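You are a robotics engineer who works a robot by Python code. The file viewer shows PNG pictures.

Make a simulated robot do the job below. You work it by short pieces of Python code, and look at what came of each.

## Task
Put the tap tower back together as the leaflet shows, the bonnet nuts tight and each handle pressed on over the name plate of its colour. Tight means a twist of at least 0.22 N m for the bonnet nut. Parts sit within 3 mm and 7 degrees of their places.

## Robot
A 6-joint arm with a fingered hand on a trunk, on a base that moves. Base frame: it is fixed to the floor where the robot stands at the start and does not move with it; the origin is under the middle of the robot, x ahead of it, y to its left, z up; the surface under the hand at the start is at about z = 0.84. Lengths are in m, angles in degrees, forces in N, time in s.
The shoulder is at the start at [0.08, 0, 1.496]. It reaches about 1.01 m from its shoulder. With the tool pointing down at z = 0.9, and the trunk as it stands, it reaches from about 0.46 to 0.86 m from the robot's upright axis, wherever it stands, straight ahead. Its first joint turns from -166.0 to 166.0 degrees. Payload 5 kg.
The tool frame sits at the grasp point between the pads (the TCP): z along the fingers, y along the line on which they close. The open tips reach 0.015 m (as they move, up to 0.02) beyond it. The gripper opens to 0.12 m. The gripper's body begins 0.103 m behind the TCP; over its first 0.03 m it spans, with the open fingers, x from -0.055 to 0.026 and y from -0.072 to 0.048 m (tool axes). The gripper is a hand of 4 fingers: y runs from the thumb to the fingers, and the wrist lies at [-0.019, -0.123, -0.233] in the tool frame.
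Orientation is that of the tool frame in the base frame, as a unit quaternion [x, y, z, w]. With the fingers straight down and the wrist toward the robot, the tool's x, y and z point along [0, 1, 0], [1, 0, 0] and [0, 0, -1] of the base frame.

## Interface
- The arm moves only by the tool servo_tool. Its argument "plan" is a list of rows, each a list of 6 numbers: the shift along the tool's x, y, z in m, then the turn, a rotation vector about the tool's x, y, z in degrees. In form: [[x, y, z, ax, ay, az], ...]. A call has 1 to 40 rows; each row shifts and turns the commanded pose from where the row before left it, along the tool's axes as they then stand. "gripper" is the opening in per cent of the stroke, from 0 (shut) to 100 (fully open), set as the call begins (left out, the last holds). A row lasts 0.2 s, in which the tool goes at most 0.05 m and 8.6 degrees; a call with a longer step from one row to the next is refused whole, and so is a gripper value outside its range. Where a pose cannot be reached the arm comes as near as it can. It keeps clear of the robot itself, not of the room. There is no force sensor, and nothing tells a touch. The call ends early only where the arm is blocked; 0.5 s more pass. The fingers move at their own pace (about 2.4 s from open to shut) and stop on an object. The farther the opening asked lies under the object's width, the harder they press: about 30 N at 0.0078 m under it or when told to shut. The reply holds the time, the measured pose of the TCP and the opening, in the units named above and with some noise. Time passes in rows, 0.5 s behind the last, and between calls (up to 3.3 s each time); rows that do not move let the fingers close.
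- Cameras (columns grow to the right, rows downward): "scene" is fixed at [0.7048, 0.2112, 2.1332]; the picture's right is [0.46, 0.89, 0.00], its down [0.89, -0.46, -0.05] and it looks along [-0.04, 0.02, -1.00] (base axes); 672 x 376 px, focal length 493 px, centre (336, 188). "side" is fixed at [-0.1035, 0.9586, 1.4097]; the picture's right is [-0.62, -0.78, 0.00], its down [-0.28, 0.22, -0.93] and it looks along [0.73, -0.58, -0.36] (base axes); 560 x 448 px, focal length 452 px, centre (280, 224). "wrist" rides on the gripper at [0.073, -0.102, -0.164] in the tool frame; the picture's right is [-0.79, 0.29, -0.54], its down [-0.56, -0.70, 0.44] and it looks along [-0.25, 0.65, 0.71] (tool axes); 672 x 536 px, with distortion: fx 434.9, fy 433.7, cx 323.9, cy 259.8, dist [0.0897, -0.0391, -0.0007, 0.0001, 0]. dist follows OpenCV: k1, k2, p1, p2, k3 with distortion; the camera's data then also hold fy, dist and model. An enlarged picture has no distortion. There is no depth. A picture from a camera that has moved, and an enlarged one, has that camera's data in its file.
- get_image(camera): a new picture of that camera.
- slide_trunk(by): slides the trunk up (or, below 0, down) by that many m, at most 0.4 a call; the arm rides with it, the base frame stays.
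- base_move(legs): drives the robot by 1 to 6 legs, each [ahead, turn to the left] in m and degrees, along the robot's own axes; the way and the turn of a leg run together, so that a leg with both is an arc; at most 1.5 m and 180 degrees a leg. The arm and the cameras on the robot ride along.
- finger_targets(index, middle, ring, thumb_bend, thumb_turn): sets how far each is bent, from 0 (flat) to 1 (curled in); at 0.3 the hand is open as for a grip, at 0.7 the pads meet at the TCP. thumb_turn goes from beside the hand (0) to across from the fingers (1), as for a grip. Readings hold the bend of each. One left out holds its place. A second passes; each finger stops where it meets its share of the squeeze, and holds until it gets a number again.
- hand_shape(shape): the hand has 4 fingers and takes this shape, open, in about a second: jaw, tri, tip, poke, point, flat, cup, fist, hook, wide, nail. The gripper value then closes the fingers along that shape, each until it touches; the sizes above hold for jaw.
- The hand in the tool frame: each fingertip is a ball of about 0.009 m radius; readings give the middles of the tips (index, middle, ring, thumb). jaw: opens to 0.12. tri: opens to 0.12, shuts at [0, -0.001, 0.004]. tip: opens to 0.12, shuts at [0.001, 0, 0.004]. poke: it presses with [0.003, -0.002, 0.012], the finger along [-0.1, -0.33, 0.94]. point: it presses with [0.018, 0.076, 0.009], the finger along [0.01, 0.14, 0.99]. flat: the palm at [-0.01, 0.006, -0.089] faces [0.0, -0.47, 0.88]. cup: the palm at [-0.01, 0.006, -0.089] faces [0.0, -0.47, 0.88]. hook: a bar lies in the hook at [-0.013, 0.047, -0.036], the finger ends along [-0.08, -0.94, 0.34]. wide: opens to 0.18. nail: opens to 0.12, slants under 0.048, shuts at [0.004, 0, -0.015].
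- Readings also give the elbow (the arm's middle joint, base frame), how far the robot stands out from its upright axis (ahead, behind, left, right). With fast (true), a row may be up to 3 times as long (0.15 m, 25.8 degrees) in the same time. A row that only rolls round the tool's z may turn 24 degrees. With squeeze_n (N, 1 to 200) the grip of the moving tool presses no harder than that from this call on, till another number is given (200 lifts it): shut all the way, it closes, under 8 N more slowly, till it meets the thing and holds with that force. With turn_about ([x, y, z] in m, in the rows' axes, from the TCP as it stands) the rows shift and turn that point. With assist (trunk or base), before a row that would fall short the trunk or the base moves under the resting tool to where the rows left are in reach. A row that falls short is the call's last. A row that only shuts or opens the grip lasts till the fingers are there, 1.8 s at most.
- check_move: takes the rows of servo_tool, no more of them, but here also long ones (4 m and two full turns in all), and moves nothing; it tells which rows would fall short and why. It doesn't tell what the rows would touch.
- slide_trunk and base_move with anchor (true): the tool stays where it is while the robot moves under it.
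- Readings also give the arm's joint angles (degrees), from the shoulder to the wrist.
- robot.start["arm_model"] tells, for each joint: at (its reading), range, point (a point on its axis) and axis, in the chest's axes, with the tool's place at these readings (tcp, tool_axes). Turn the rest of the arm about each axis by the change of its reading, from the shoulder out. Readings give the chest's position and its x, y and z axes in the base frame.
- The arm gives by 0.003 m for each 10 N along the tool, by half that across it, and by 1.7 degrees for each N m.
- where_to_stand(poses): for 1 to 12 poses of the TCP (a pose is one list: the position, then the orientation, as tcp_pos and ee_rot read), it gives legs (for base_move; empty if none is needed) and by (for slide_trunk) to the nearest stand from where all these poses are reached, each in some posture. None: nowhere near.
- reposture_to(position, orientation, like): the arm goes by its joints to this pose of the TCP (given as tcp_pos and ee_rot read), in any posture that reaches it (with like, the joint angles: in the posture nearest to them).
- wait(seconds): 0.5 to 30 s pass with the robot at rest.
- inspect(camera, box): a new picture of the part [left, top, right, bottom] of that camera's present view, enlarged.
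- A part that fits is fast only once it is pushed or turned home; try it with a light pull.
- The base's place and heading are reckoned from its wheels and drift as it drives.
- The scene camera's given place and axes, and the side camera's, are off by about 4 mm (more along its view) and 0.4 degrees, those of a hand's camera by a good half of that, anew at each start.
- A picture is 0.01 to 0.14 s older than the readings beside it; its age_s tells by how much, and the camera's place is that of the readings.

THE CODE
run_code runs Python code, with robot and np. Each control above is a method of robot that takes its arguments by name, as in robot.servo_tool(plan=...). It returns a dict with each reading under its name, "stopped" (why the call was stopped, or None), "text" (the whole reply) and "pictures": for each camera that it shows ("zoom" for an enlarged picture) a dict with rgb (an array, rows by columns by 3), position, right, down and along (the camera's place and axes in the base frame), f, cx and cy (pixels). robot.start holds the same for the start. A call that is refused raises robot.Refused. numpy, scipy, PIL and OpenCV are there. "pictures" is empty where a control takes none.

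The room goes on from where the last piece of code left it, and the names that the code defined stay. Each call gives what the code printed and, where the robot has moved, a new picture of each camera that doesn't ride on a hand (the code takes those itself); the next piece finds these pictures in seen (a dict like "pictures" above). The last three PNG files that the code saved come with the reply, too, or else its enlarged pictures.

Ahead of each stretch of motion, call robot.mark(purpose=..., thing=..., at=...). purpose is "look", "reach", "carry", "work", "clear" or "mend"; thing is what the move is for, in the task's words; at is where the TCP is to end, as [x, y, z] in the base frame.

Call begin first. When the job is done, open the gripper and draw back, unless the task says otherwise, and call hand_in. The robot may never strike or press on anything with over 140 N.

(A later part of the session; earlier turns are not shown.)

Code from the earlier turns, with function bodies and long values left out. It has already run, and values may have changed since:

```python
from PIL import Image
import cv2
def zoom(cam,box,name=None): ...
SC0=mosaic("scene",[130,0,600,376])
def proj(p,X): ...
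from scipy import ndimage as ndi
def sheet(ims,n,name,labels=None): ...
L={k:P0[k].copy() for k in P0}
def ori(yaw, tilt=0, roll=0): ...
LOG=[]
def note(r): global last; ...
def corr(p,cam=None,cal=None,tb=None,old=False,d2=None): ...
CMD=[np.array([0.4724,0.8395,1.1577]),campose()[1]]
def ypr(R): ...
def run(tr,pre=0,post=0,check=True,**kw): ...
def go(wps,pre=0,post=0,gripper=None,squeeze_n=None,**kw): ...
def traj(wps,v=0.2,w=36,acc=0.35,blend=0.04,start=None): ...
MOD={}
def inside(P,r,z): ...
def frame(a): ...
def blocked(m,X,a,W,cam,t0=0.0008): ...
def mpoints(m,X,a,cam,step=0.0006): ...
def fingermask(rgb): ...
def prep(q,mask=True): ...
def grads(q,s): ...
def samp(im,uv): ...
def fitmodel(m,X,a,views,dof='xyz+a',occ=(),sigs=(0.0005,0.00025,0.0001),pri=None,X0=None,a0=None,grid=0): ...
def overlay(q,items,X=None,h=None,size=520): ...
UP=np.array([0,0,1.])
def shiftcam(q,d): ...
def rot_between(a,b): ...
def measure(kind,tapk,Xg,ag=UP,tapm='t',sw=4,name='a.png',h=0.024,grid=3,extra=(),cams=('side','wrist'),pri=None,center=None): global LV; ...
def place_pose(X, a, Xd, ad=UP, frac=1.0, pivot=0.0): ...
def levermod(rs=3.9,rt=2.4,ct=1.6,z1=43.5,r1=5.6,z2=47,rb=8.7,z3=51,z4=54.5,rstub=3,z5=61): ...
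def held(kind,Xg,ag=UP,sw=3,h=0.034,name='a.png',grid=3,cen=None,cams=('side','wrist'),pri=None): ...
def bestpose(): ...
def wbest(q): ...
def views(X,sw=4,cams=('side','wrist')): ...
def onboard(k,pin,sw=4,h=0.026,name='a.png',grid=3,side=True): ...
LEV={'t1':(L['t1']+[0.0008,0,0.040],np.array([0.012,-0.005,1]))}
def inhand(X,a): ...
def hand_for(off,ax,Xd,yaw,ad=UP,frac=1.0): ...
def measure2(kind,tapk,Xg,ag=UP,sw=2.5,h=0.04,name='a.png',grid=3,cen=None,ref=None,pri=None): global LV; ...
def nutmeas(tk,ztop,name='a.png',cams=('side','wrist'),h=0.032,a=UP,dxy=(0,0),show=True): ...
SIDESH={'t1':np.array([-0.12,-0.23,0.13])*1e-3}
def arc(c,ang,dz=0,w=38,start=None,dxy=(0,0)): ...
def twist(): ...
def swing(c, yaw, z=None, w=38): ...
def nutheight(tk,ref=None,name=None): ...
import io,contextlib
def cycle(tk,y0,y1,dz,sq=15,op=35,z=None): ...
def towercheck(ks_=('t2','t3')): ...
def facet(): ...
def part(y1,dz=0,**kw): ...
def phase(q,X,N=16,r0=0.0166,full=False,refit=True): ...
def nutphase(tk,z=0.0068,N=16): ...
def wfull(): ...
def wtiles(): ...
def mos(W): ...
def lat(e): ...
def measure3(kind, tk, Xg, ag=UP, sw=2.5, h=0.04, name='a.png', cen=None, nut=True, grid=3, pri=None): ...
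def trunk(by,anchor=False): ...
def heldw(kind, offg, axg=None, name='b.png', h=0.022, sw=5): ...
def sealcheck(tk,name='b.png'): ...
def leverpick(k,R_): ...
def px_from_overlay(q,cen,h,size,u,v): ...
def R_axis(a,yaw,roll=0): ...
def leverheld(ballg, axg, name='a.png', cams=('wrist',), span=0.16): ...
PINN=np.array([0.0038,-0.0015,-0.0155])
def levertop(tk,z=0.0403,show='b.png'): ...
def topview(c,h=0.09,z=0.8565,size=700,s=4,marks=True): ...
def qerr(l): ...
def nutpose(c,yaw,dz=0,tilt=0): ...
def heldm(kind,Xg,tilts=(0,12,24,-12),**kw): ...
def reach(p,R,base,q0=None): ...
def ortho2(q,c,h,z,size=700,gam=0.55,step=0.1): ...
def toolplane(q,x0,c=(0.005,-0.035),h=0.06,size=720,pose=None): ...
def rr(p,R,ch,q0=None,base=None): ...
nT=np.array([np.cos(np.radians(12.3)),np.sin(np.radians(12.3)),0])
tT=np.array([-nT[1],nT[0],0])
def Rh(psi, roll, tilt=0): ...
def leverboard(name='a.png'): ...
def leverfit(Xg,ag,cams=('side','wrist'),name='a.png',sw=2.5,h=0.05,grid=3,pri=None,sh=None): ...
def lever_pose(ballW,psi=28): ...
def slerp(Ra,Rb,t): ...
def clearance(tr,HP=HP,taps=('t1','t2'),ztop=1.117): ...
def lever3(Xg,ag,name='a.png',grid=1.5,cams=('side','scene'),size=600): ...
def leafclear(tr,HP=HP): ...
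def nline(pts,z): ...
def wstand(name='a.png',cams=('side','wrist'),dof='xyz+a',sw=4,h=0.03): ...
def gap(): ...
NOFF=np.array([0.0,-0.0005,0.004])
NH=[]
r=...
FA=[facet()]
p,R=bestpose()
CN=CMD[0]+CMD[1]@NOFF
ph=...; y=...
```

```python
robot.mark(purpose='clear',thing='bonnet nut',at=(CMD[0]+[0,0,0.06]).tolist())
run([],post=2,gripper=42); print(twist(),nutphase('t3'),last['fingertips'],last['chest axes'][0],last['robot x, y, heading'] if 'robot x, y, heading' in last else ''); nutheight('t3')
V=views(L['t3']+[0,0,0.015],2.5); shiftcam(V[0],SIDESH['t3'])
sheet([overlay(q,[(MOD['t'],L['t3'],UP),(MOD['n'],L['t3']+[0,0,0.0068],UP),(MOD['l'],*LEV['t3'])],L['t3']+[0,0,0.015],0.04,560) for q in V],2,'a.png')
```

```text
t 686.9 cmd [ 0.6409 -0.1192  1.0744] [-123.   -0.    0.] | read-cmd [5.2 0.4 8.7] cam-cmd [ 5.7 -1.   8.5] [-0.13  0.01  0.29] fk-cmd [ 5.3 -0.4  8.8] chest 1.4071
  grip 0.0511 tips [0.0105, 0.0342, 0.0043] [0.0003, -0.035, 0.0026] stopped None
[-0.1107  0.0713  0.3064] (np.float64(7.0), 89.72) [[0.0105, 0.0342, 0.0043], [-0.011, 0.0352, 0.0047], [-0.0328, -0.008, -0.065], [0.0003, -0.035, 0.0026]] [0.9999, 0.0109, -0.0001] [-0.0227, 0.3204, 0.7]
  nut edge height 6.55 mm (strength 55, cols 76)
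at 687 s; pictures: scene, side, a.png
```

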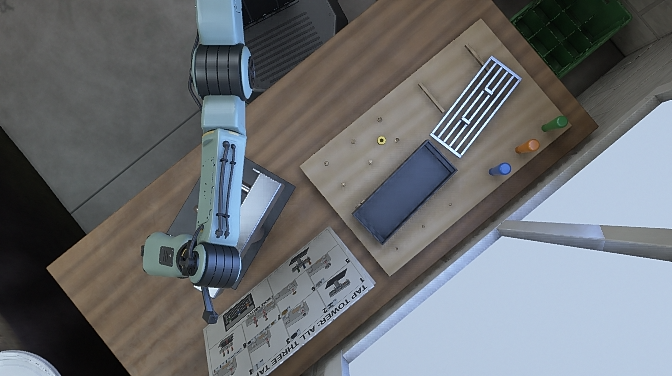

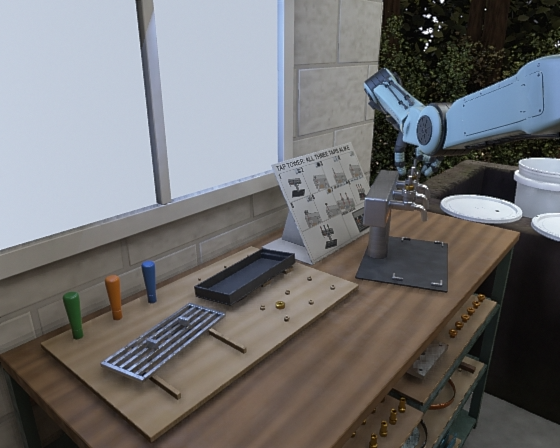

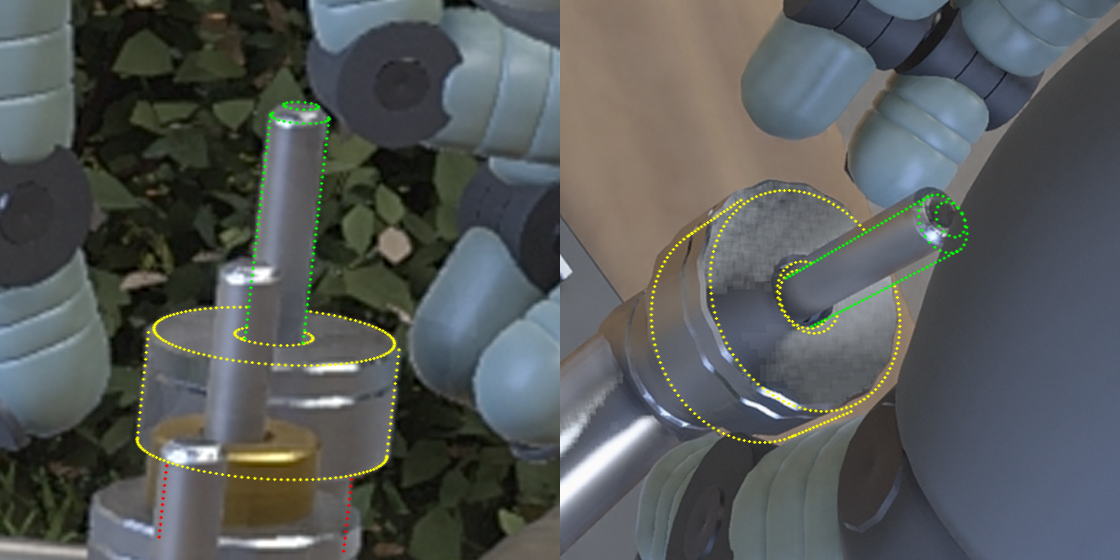

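```python
ims=[nutheight('t3') for _ in range(3)]
print([nutheight(k) is None for k in ('t1','t2')])
def big(im): return cv2.resize(im[70:270],None,fx=2.4,fy=3.5,interpolation=cv2.INTER_CUBIC)
o=[big(NH[3]),big(ims[0]),big(NH[1])]
for im in o:
    for z in (7.5,7,6.5,6): v=int(((22-z)*20*0.4-70)*3.5); cv2.line(im,(0,v),(60,v),(255,255,0),1); cv2.putText(im,str(z),(62,v+4),0,0.35,(255,255,0),1)
sheet(o,3,'a.png')
for im in (NH[1],NH[3],ims[0],ims[1]):
    g=im.astype(float).mean(2); out=[]
    for c0 in range(100,170,10):
        pr=g[100:175,c0:c0+10].mean(1); r=ndi.gaussian_filter1d(pr,1.5)-ndi.gaussian_filter1d(pr,6); sc=r[:-40]+r[40:]; i=np.argmax(np.abs(sc[1:-1]))+1; dd=(sc[i-1]-sc[i+1])/(2*(sc[i-1]-2*sc[i]+sc[i+1])); out.append((round(22-(100+i+dd+0.5)/8,2),int(sc[i])))
    print(out)
```

```text
nut edge height 6.55 mm (strength 47, cols 90)
  nut edge height 6.55 mm (strength 37, cols 112)
  nut edge height 6.55 mm (strength 49, cols 87)
  nut edge height 6.40 mm (strength 93, cols 124)
  nut edge height 6.55 mm (strength 64, cols 123)
[False, False]
[(np.float64(7.42), 58), (np.float64(7.37), 53), (np.float64(7.3), 160), (np.float64(7.41), 157), (np.float64(7.31), 154), (np.float64(7.16), 31), (np.float64(7.36), 14)]
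[(np.float64(6.71), 38), (np.float64(6.76), 99), (np.float64(6.74), 90), (np.float64(6.65), 139), (np.float64(6.67), 24), (np.float64(7.64), 4), (np.float64(7.71), 4)]
[(np.float64(6.62), 41), (np.float64(6.49), 68), (np.float64(6.51), 134), (np.float64(6.54), 162), (np.float64(6.39), 106), (np.float64(7.41), 3), (np.float64(7.3), 5)]
[(np.float64(6.61), 41), (np.float64(6.49), 67), (np.float64(6.51), 134), (np.float64(6.54), 162), (np.float64(6.38), 107), (np.float64(7.42), 3), (np.float64(7.29), 6)]
at 687 s; pictures: a.png
```

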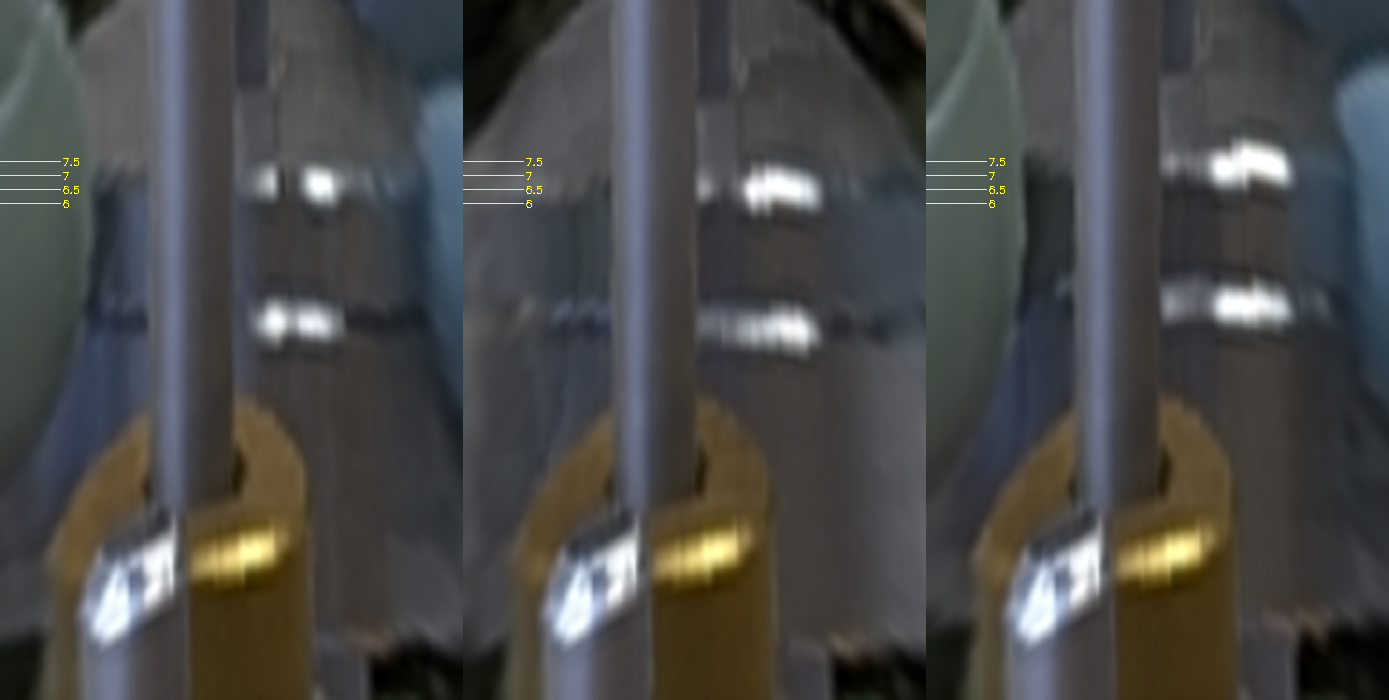

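```python
CN2=np.r_[L['t2'][:2]-[0.0042,0.001],1.081-0.004-0.008]
p1,R1=nutpose(CN2,-25)
wps=[(CMD[0]+[0,0,0.058],ori(-95),0.1),(p1+[0,0,0.06],ori(-40,3)),(p1+[0,0,0.002],R1,0.07)]
tr=traj(wps,v=0.15,blend=[0.008,0.008,0])
robot.mark(purpose='reach',thing='bonnet nut',at=p1.tolist())
run(tr,gripper=38)
p,R=bestpose(); print('nut axis in tool',R.T@(L['t2']+[0,0,0.0068]-p),twist(),qerr(LOG[-1]).round(2)); print(nutphase('t2'),nutphase('t2')); nutheight('t2')
FA=[facet()]; sheet(FA,1,'a.png')
```

```text
rows 18 ikerr 0.0 maxdq 8 limit margin 9 min elbow z 1.09 sv 0.071 q_end [ 39.  34. 101.   8. -99.  -9.]
t 691.5 cmd [ 0.5916 -0.0391  1.075 ] [-25.  -0.   0.] | read-cmd [ 4.6 -0.2  9.9] cam-cmd [ 5.6 -0.4  9.7] [0.16 0.14 0.12] fk-cmd [ 4.3 -1.2  9.8] chest 1.4071
  grip 0.0449 tips [0.0106, 0.0311, 0.0047] [-0.0003, -0.0336, 0.0026] stopped None
nut axis in tool [ 0.0012 -0.0017  0.002 ] [0.1751 0.1173 0.0374] [-0.24  1.45 -0.73 -0.02 -0.87  0.32]
(np.float64(4.5), 86.93) (np.float64(4.5), 87.12)
  nut edge height 6.60 mm (strength 24, cols 94)
at 691 s; pictures: scene, side, a.png
```

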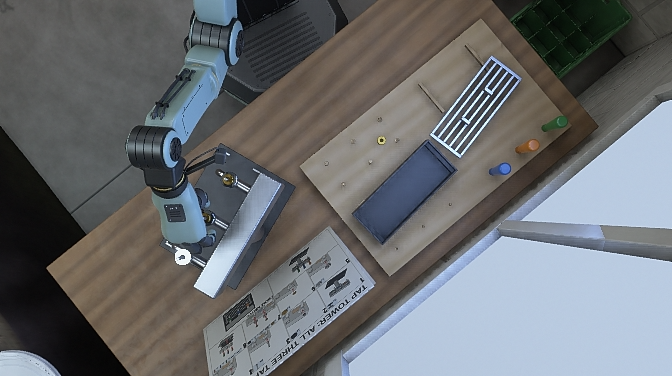

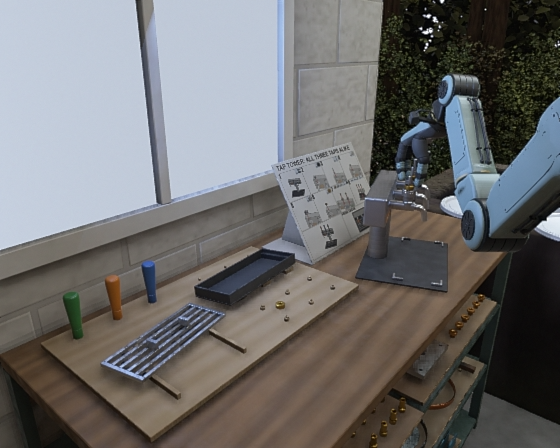

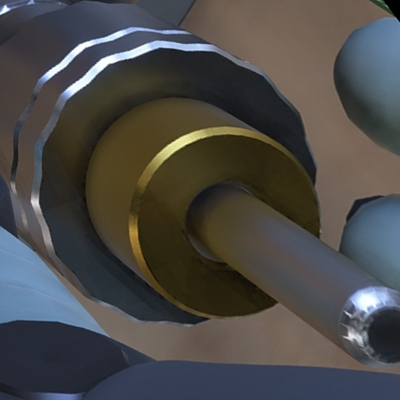

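```python
robot.mark(purpose='work',thing='bonnet nut',at=p1.tolist())
go([(CMD[0]+CMD[1]@[0.0012,-0.0007,0.004],CMD[1])],v=0.02,post=4,gripper=0,squeeze_n=30); CN=CMD[0]+CMD[1]@NOFF
ph=nutphase('t2'); print(ph,twist(),qerr(LOG[-1]).round(2)); ph=ph[0]; y=-25; tot=0
for y1 in (-41,-52,-63,-74):
    part(y1,0); p2=nutphase('t2'); moved=(ph-p2[0]+3)%22.5-3; tot+=moved; print('  nut moved',moved,'of',y-y1,p2,qerr(LOG[-1]).round(2)); ph=p2[0]; FA.append(facet()); y=y1
    if moved<5 or twist()[2]>1.0: break
print('total',tot); sheet(FA[-3:],3,'a.png')
```

```text
rows 2 ikerr 0.0 maxdq 2 limit margin 16 min elbow z 1.09 sv 0.181 q_end [ 39.  34. 101.   8. -99.  -9.]
t 693.2 cmd [ 0.5915 -0.0377  1.071 ] [-25.  -0.   0.] | read-cmd [4.3 1.9 8.6] cam-cmd [5.6 0.8 8.3] [0.16 0.18 0.03] fk-cmd [5.4 0.1 9.8] chest 1.4071
  grip 0.0243 tips [0.0116, 0.0186, 0.0053] [-0.0002, -0.0253, 0.0032] stopped None
(np.float64(4.5), 49.31) [0.1156 0.1127 0.0663] [-0.34  1.41 -0.67 -0.05 -0.79  0.4 ]
yaw -41 t 694.5 stop None [0.9999, 0.0113, -0.0009] grip 0.0222 tips [0.0136, 0.017, 0.0051] [-0.0118, 0.0212, 0.0039] [-0.0036, -0.0227, 0.0026] twist [ 0.32 -0.16  0.73] true-cmd [6.2 2.4 8.9]
  nut moved 1.5 of 16 (np.float64(3.0), 47.04) [-0.05  1.23 -0.47  0.69 -0.83 -0.18]
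total 1.5
at 695 s; pictures: scene, side, a.png
```

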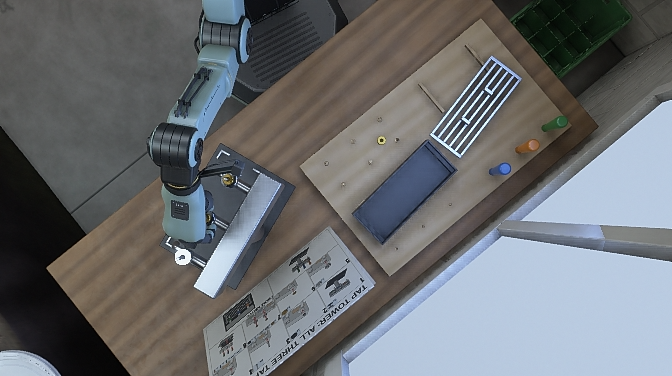

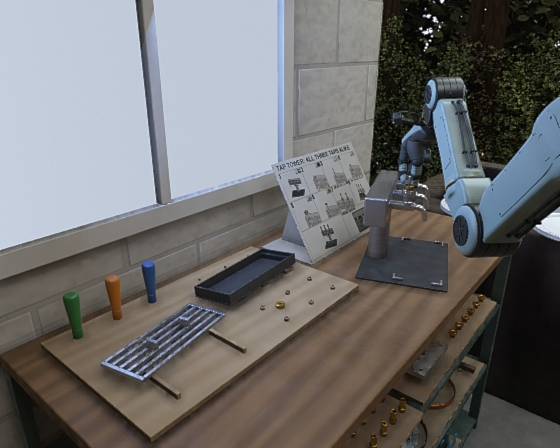

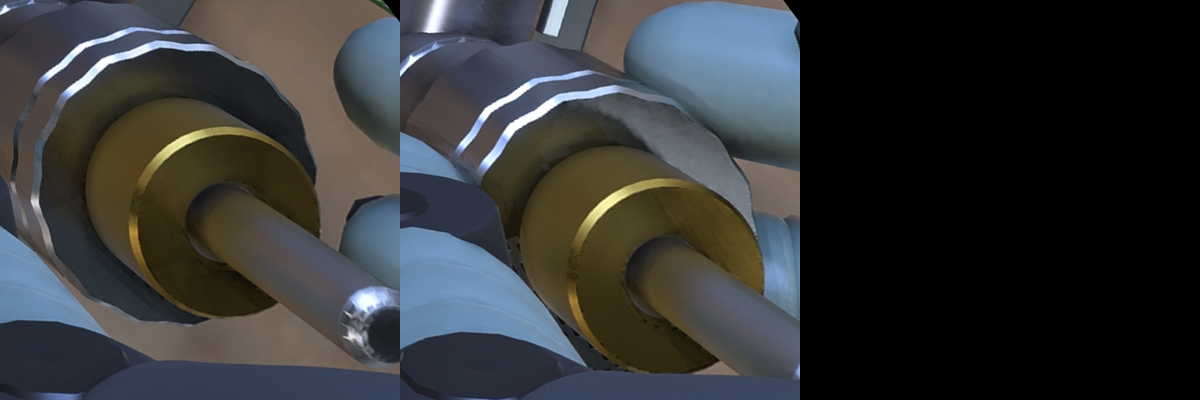

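```python
robot.mark(purpose='clear',thing='bonnet nut',at=(CMD[0]+[0,0,0.06]).tolist())
run([],post=1,gripper=36); print(twist(),nutphase('t2'))
R=ori(10,2,2); bias=np.array([0.004,0.002,0.009]); pg=L['cA']-R@PINN-bias
robot.mark(purpose='reach',thing='brass collar',at=pg.tolist())
wps=[(CMD[0]+[0,0.0,0.062],ori(-35,3),0.12),(np.array([0.615,0.16,1.125]),ori(-12,6,1)),(pg+[-0.005,-0.03,0.15],ori(6,2,2)),(pg+[0,0,0.07],R)]
tr=traj(wps,v=0.2,blend=[0.012,0.06,0.04,0]); print(clearance([(p_+bias,R_) for p_,R_ in tr],taps=('t1',)))
run(tr)
note(robot.hand_shape(shape='nail'))
go([(pg+[0,0,0.005],R)],v=0.05,gripper=27,pre=5)
e=onboard('cA',PINN)
```

```text
t 696.1 cmd [ 0.5914 -0.0378  1.071 ] [-41.  -0.   0.] | read-cmd [3.4 0.3 8.8] cam-cmd [ 4.5 -0.8  9. ] [ 0.29 -0.05  0.18] fk-cmd [3.9 0.6 9.7] chest 1.4077
  grip 0.0453 tips [0.0104, 0.0308, 0.0048] [0.0001, -0.0316, 0.0029] stopped None
[ 0.2605 -0.0098  0.196 ] (np.float64(3.5), 98.92)
[18, 33, 38, 30, 24, 40, 63, 85, 109, 127, 150, 179, 208, 222, 243, 255, 260, 263]
rows 18 ikerr 0.1 maxdq 5 limit margin 8 min elbow z 1.01 sv 0.151 q_end [ -3.   9. 109.   6. -80.  -5.]
t 700.1 cmd [0.6017 0.399  0.9119] [10.  2.  2.] | read-cmd [2.5 1.5 9.1] cam-cmd [1.9 1.9 9. ] [0.36 0.24 0.14] fk-cmd [2.2 0.9 9.3] chest 1.4077
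  grip 0.0449 tips [0.0104, 0.0308, 0.0048] [0.0001, -0.0316, 0.0029] stopped None
rows 7 ikerr 0.1 maxdq 3 limit margin 37 min elbow z 1.01 sv 0.136 q_end [ -3.   7. 101.   6. -69.  -6.]
t 705.7 cmd [0.6017 0.399  0.8469] [10.  2.  2.] | read-cmd [3.  1.5 9.8] cam-cmd [ 3.8  0.8 10.1] [0.26 0.19 0.21] fk-cmd [2.1 1.1 9.3] chest 1.4077
  grip 0.0324 tips [0.0037, 0.0258, -0.0148] [0.0035, -0.0257, -0.0164] stopped None
cA seen-L [-1.58  0.16  0.  ] part-pinch [-0.54  1.13 -5.7 ] tool [ 0.97 -0.52  5.73] score 1.0 true-cmd [2.9 1.1 9.7]
at 706 s; pictures: scene, side, a.png
```

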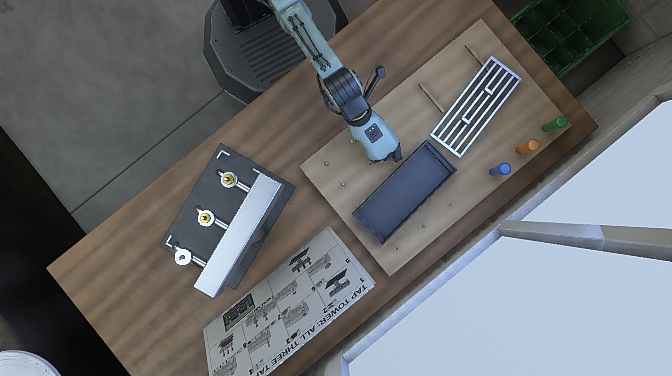

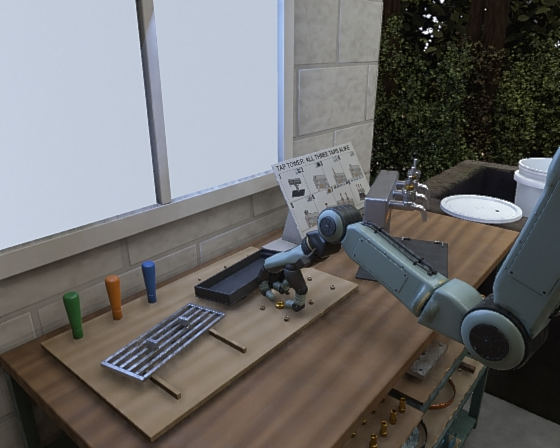

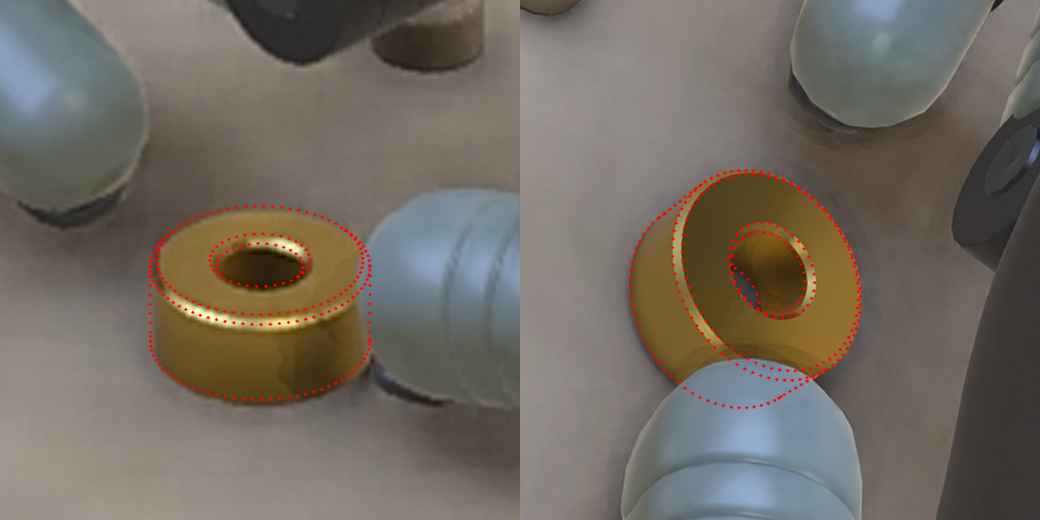

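```python
go([(CMD[0]+np.r_[e[:2],-0.006],CMD[1])],v=0.025)
e=onboard('cA',PINN,name='b.png'); print(last['chest axes'][0])
assert np.linalg.norm(e[:2])<0.0018
run([],post=2,gripper=0,squeeze_n=5)
robot.mark(purpose='carry',thing='brass collar',at=(L['t3']+[0,0,0.005]).tolist())
go([(CMD[0]+[0,0,0.028],CMD[1])],v=0.04)
X,a=heldm('c',L['cA']+[-0.001,0,0.025],tilts=(0,12,22)); off,ax=inhand(X,a)
```

```text
rows 2 ikerr 0.0 maxdq 2 limit margin 46 min elbow z 1.01 sv 0.134 q_end [ -3.   6. 100.   6. -68.  -6.]
t 706.6 cmd [0.6011 0.4002 0.8409] [10.  2.  2.] | read-cmd [ 2.1  1.1 10.7] cam-cmd [2.7 0.8 9.5] [0.23 0.17 0.11] fk-cmd [ 2.2  1.4 11.1] chest 1.4077
  grip 0.0324 tips [0.0037, 0.0258, -0.0148] [0.0035, -0.0257, -0.0164] stopped None
cA seen-L [-1.18  0.23  0.  ] part-pinch [ 1.01  0.05 -0.54] tool [-0.15  0.98  0.56] score 1.06 true-cmd [ 2.3  1.1 10.5]
[0.9999, 0.011, 0.0]
t 708.3 cmd [0.6011 0.4002 0.8409] [10.  2.  2.] | read-cmd [ 2.2  1.  10.9] cam-cmd [2.8 0.7 9.6] [0.23 0.17 0.11] fk-cmd [ 2.1  1.8 11.2] chest 1.4077
  grip 0.0167 tips [0.0041, 0.0158, -0.0152] [0.0028, -0.0196, -0.0173] stopped None
rows 4 ikerr 0.1 maxdq 1 limit margin 42 min elbow z 1.01 sv 0.136 q_end [ -3.   7. 104.   6. -73.  -6.]
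t 709.5 cmd [0.6011 0.4002 0.8689] [10.  2.  2.] | read-cmd [4.1 0.5 9.8] cam-cmd [2.  1.2 9.9] [0.19 0.03 0.11] fk-cmd [ 2.   0.6 10. ] chest 1.4077
  grip 0.0164 tips [0.0041, 0.0158, -0.0152] [0.0028, -0.0196, -0.0173] stopped None
held [0.6011 0.4034 0.8937] axis [-0.05   0.005  0.999] tilt 2.9 tool [ 0.0035 -0.0017 -0.0148] [ 0.054 -0.015 -0.998] score 2.67
at 710 s; pictures: scene, side, b.png, a.png
```

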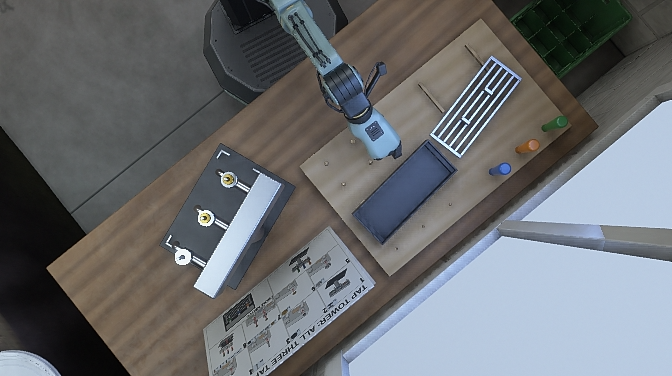

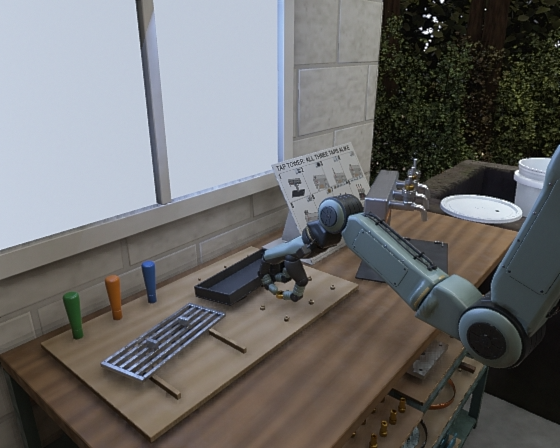

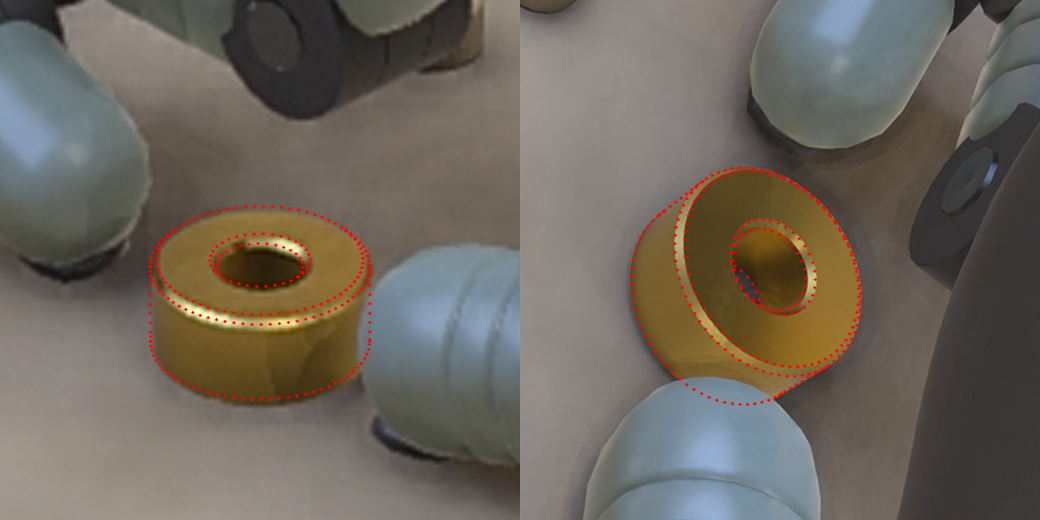

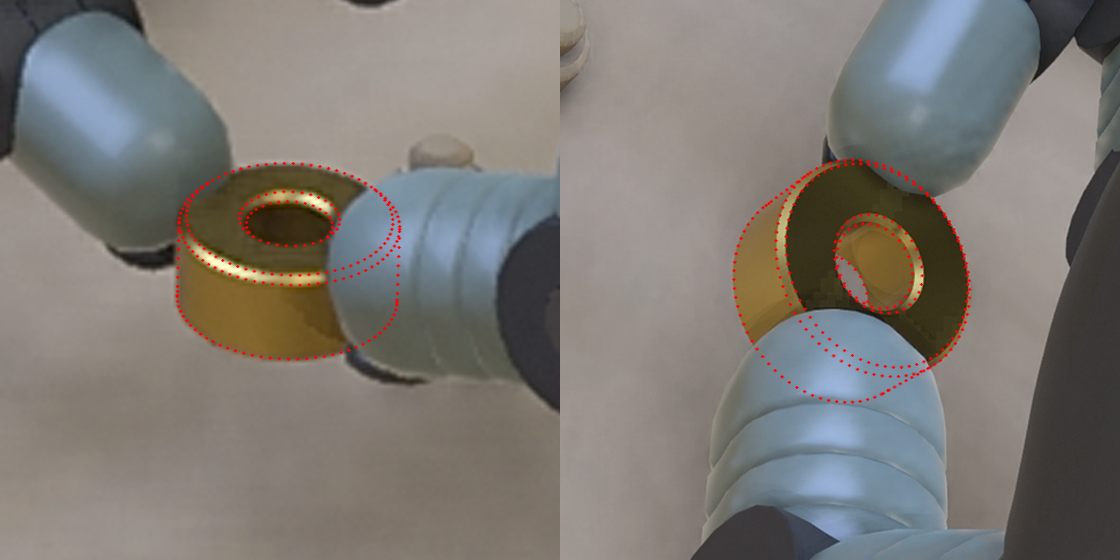

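```python
LEV['t3']=levertop('t3',show=None)
Xd=LEV['t3'][0]+[0,0,0.008+0.010]
p,R=hand_for(off,ax,Xd,6); bias=np.array([0.005,0.0,0.009]); p=p-bias; print(p,ypr(R))
wps=[(CMD[0]+[0.012,-0.02,0.10],ori(10,3,2)),(np.array([0.66,0.16,1.125]),ori(8,5,3)),(np.array([0.672,-0.04,1.138]),ori(6,2,3)),(p+[0.002,0.006,0.02],R),(p,R,0.05)]
tr=traj(wps,v=0.2,acc=0.3,blend=[0.08,0.07,0.04,0.012,0]); print(clearance([(p_+bias,R_) for p_,R_ in tr]))
run(tr); assert last['grip_width']>0.008
X,a=measure3('c','t3',Xd,nut=True)
```

```text
lever top [ 0.   -0.21 40.3 ] 1.64
[ 0.643  -0.121   1.1103] [ 6.0226 -0.8403  3.0767]
[260, 256, 247, 231, 209, 180, 163, 134, 111, 96, 90, 85, 73, 61, 39, 36, 45, 61, 69, 70, 71]
rows 21 ikerr 0.1 maxdq 7 limit margin 11 min elbow z 1.01 sv 0.103 q_end [ 47.  57.  62.  30. -95. -42.]
t 714.1 cmd [ 0.643  -0.121   1.1103] [ 6.  -0.8  3.1] | read-cmd [ 4.6 -0.4 10.2] cam-cmd [6.  1.3 8.8] [-0.18 -0.04  0.24] fk-cmd [4.6 0.6 9.9] chest 1.4077
  grip 0.0161 tips [0.0041, 0.0158, -0.0152] [0.0028, -0.0196, -0.0173] stopped None
wrist shift [0.36 0.46 0.23] 0.93 | part top-tap [ 0.13 -0.33 58.  ] bottom-levertop [ 0.4  -0.08  7.71] axis [-0.027 -0.004  1.   ] tilt 1.5 score 2.26
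at 714 s; pictures: scene, side, a.png
```

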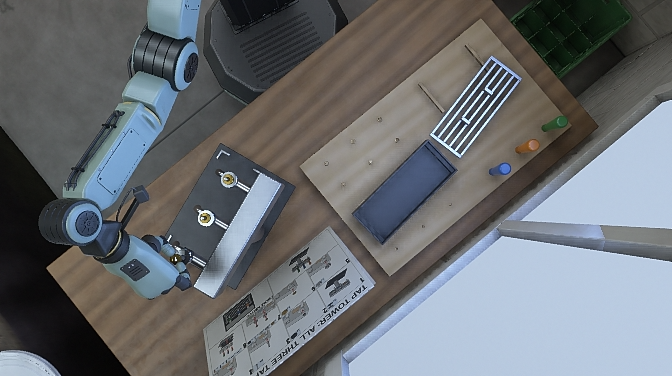

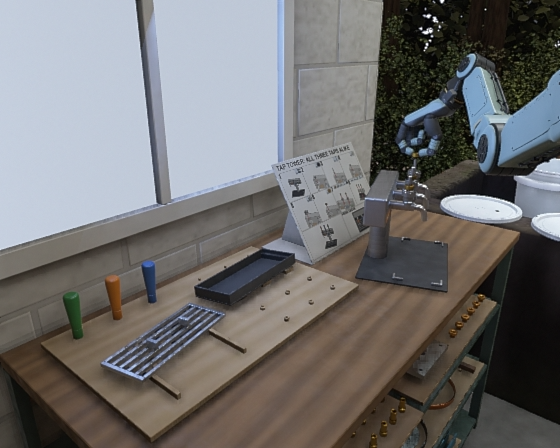

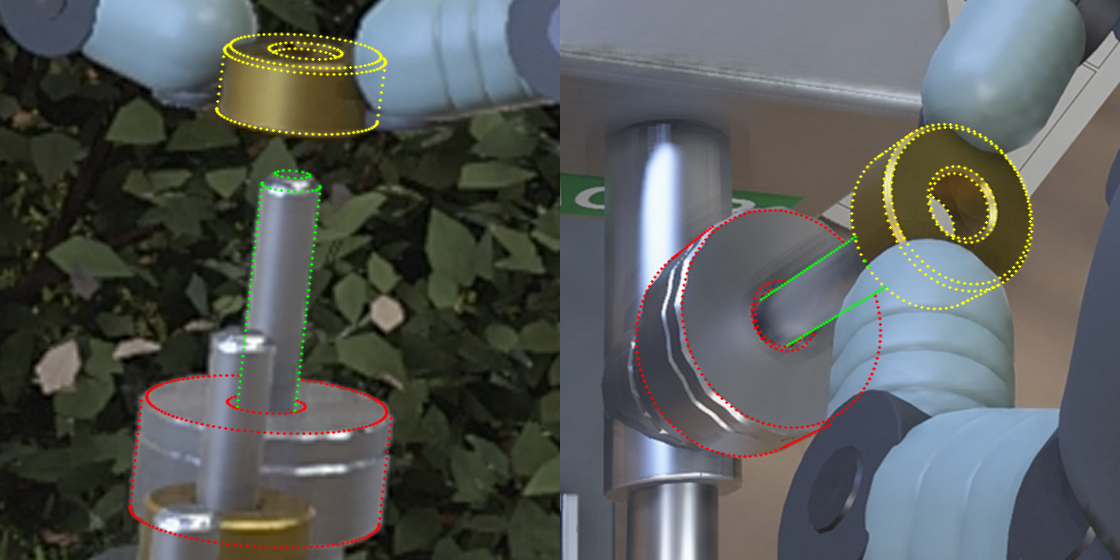

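```python
go([(CMD[0]+[-0.0004,0,-0.005],CMD[1],0.03),(CMD[0]+[-0.0004,0,-0.017],CMD[1],0.02)],blend=0.002)
X,a=measure3('c','t3',L['t3']+[0,0,0.041],nut=True,name='b.png'); d=X-L['t3']
if d[2]<0.0435 and np.linalg.norm(d[:2])<0.002 and last['grip_width']>0.008:
    go([(CMD[0]+[-d[0]*0.5,-d[1]*0.5,0.0178-d[2]],CMD[1])],v=0.035)
    X,a=measure3('c','t3',L['t3']+[0,0,0.0178],nut=True); print(last['chest axes'][0])
    if (X-L['t3'])[2]<0.0205:
        robot.mark(purpose='clear',thing='brass collar',at=(CMD[0]+[0,0,0.06]).tolist())
        run([],post=1,gripper=26)
        X,a=measure3('c','t3',L['t3']+[0,0,0.0168],nut=True)
```

```text
rows 5 ikerr 0.0 maxdq 1 limit margin 20 min elbow z 1.21 sv 0.102 q_end [ 47.  55.  61.  30. -94. -43.]
t 715.6 cmd [ 0.6426 -0.121   1.0933] [ 6.  -0.8  3.1] | read-cmd [5.  0.7 8.3] cam-cmd [5.4 0.1 9.2] [-0.2   0.1   0.15] fk-cmd [5.  0.7 9.9] chest 1.4077
  grip 0.0161 tips [0.0041, 0.0158, -0.0152] [0.0028, -0.0196, -0.0173] stopped None
wrist shift [0.38 0.53 0.24] 0.98 | part top-tap [-0.03 -0.49 40.47] bottom-levertop [-0.06 -0.44 -9.83] axis [0.003 0.016 1.   ] tilt 0.9 score 2.17
rows 4 ikerr 0.0 maxdq 1 limit margin 22 min elbow z 1.20 sv 0.101 q_end [ 47.  54.  60.  30. -92. -44.]
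t 716.8 cmd [ 0.6426 -0.1208  1.0706] [ 6.  -0.8  3.1] | read-cmd [4.5 1.6 8.4] cam-cmd [4.8 0.  8.4] [-0.26  0.12  0.21] fk-cmd [4.2 1.  8.8] chest 1.4077
  grip 0.0161 tips [0.0041, 0.0158, -0.0152] [0.0028, -0.0196, -0.0173] stopped None
wrist shift [ 0.02  0.99 -0.18] 1.03 | part top-tap [-0.15 -0.37 17.48] bottom-levertop [ -0.25  -0.42 -32.82] axis [0.009 0.026 1.   ] tilt 1.6 score 1.66
[0.9999, 0.011, -0.0001]
t 718.3 cmd [ 0.6426 -0.1208  1.0706] [ 6.  -0.8  3.1] | read-cmd [4.9 0.8 9.3] cam-cmd [ 4.8 -0.1  9. ] [-0.29  0.05  0.19] fk-cmd [3.7 0.1 9.7] chest 1.4077
  grip 0.0315 tips [0.0032, 0.0251, -0.0138] [0.0031, -0.0259, -0.0164] stopped None
wrist shift [ 0.01  0.43 -0.08] 1.01 | part top-tap [-0.39 -0.28 16.98] bottom-levertop [ -0.23  -0.1  -33.32] axis [-0.016  0.003  1.   ] tilt 1.0 score 2.0
at 718 s; pictures: scene, side, b.png, a.png
```

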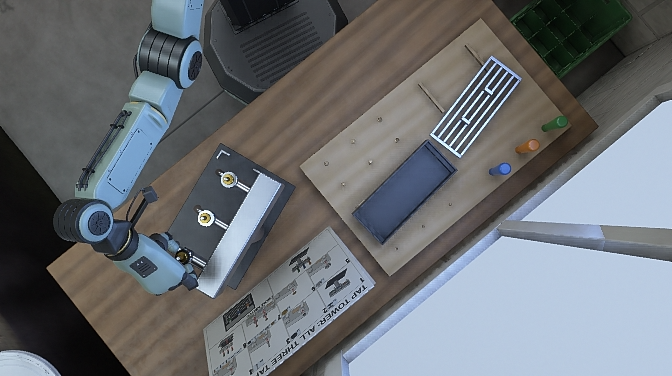

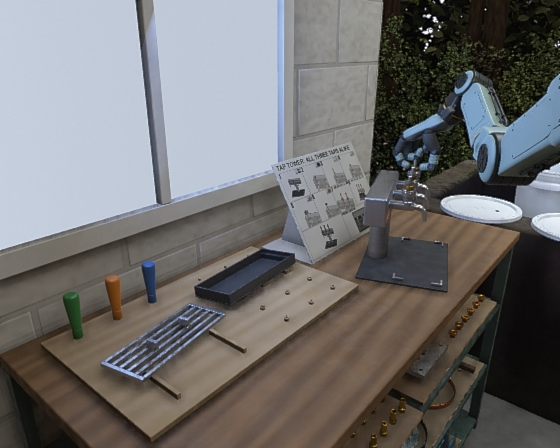

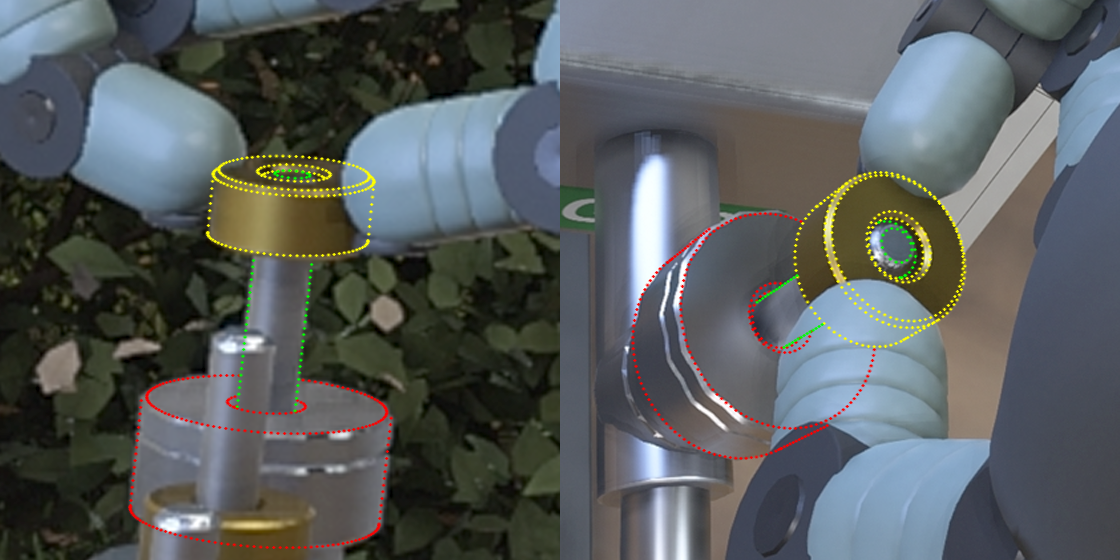

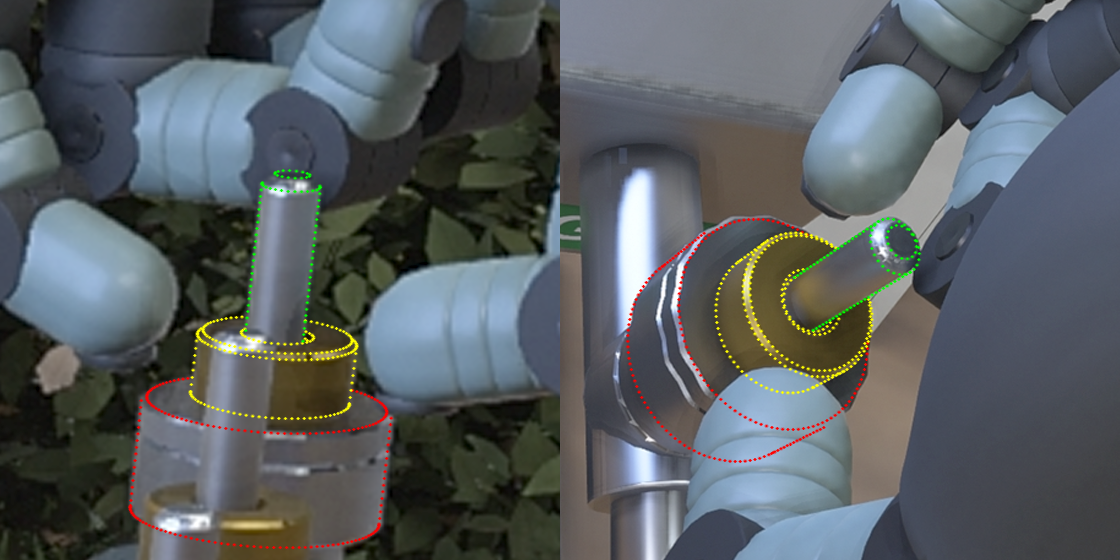

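```python
def leafview(q,size=(1300,800)):
    a0=np.array([0.883,0.212,1.105]); dn=np.r_[-nT[:2]*0.146,-0.26]; dn/=np.linalg.norm(dn)
    gu=np.linspace(-0.01,0.46,size[0]); gv=np.linspace(-0.01,0.30,size[1])
    W=a0-tT*gu[None,:,None]+dn*gv[:,None,None]; uv=proj(q,W).astype(np.float32)-0.5
    return cv2.remap(q['rgb'],uv[...,0],uv[...,1],cv2.INTER_CUBIC)
ims=[]
for box in ([195,300,329,375],[205,255,339,330],[265,222,399,297],[265,280,399,355]):
    ims.append(leafview(corr(zoom('scene',box),'scene')))
o=np.zeros_like(ims[0])
for im in ims[::-1]: m=cv2.erode((im.sum(2)>0).astype(np.uint8),np.ones((5,5)))>0; o[m]=im[m]
Image.fromarray(np.clip(o*1.5,0,255).astype(np.uint8)).save('a.png')
sheet([ortho2(SC0,(0.56,-0.04),0.2,0.853,size=1000,gam=0.6,step=0.02)],1,'b.png')
```

```text
at 718 s; pictures: a.png, b.png
```

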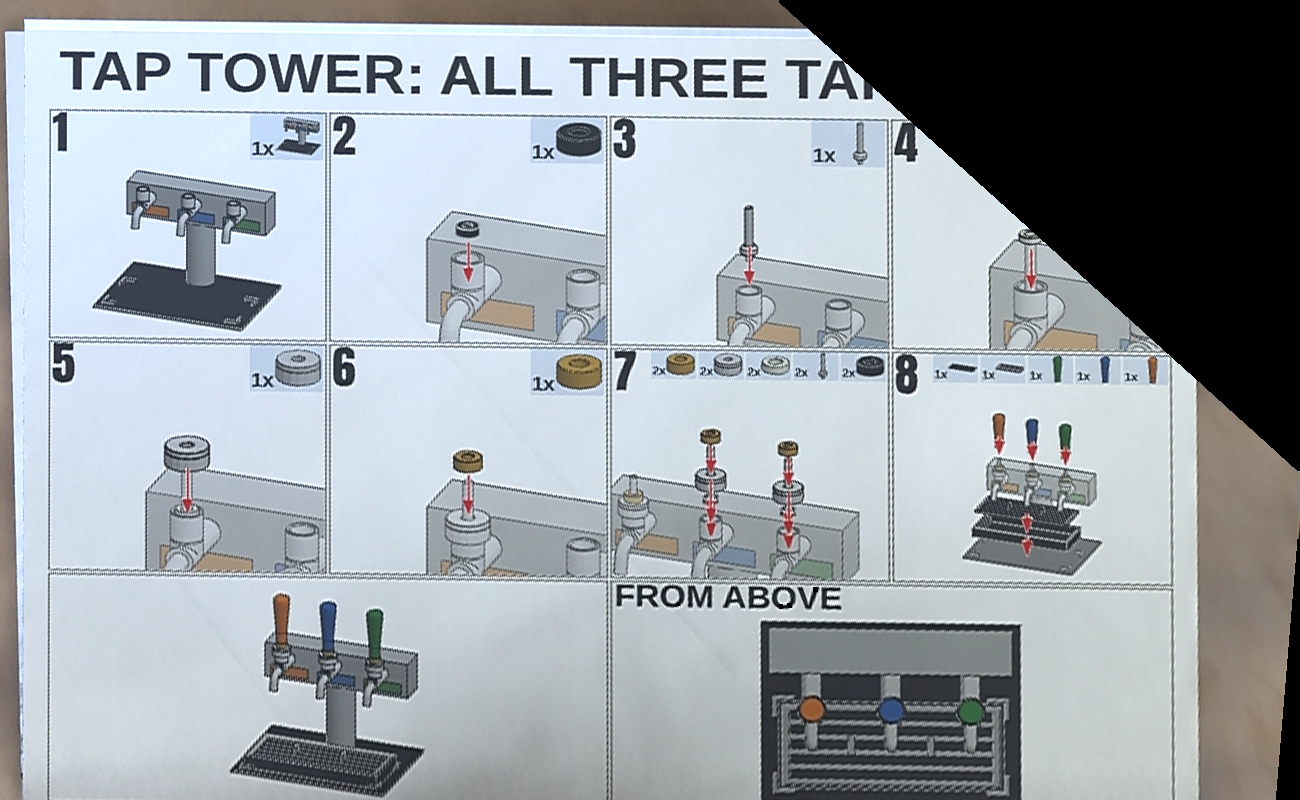

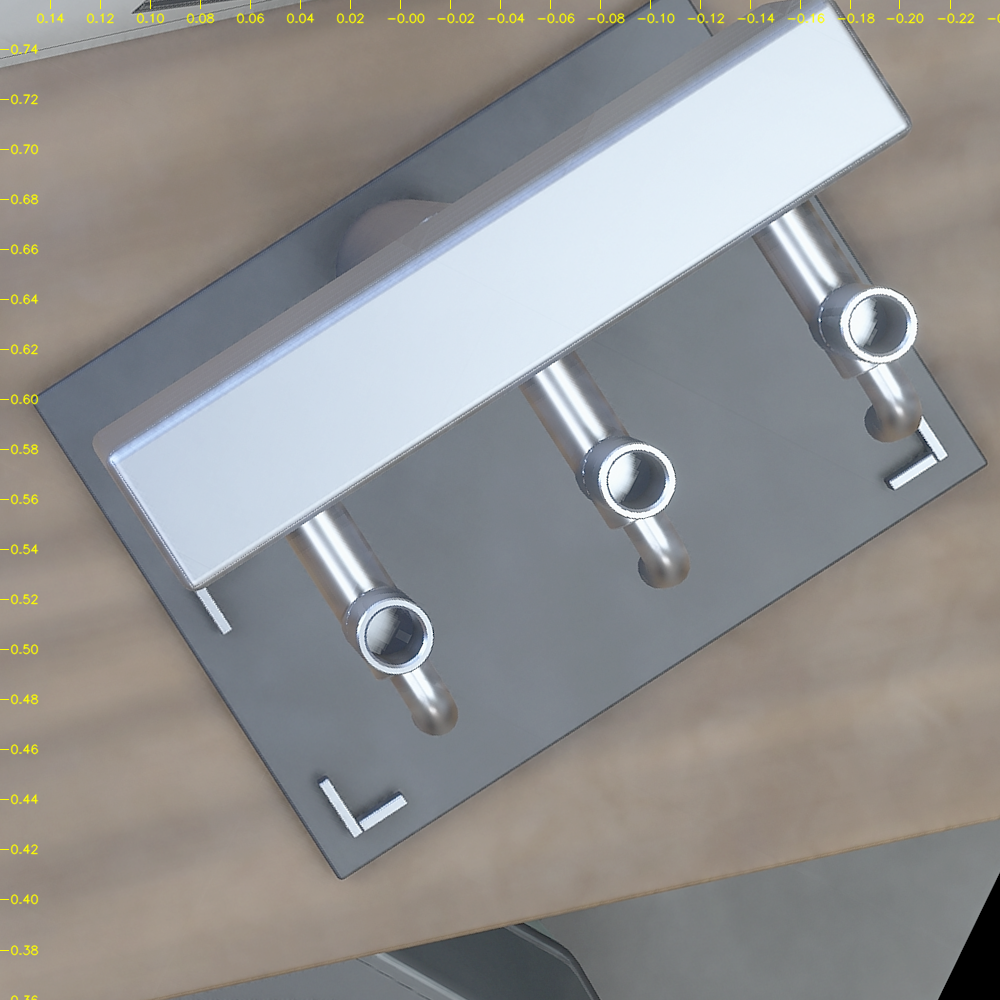

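```python
a=robot.get_image(camera='scene')['pictures']['scene']; b=robot.get_image(camera='side')['pictures']['side']
Image.fromarray(a['rgb']).resize((1344,752),Image.LANCZOS).save('a.png'); Image.fromarray(b['rgb']).resize((1120,896),Image.LANCZOS).save('b.png')
```

```text
at 718 s; pictures: a.png, b.png
```

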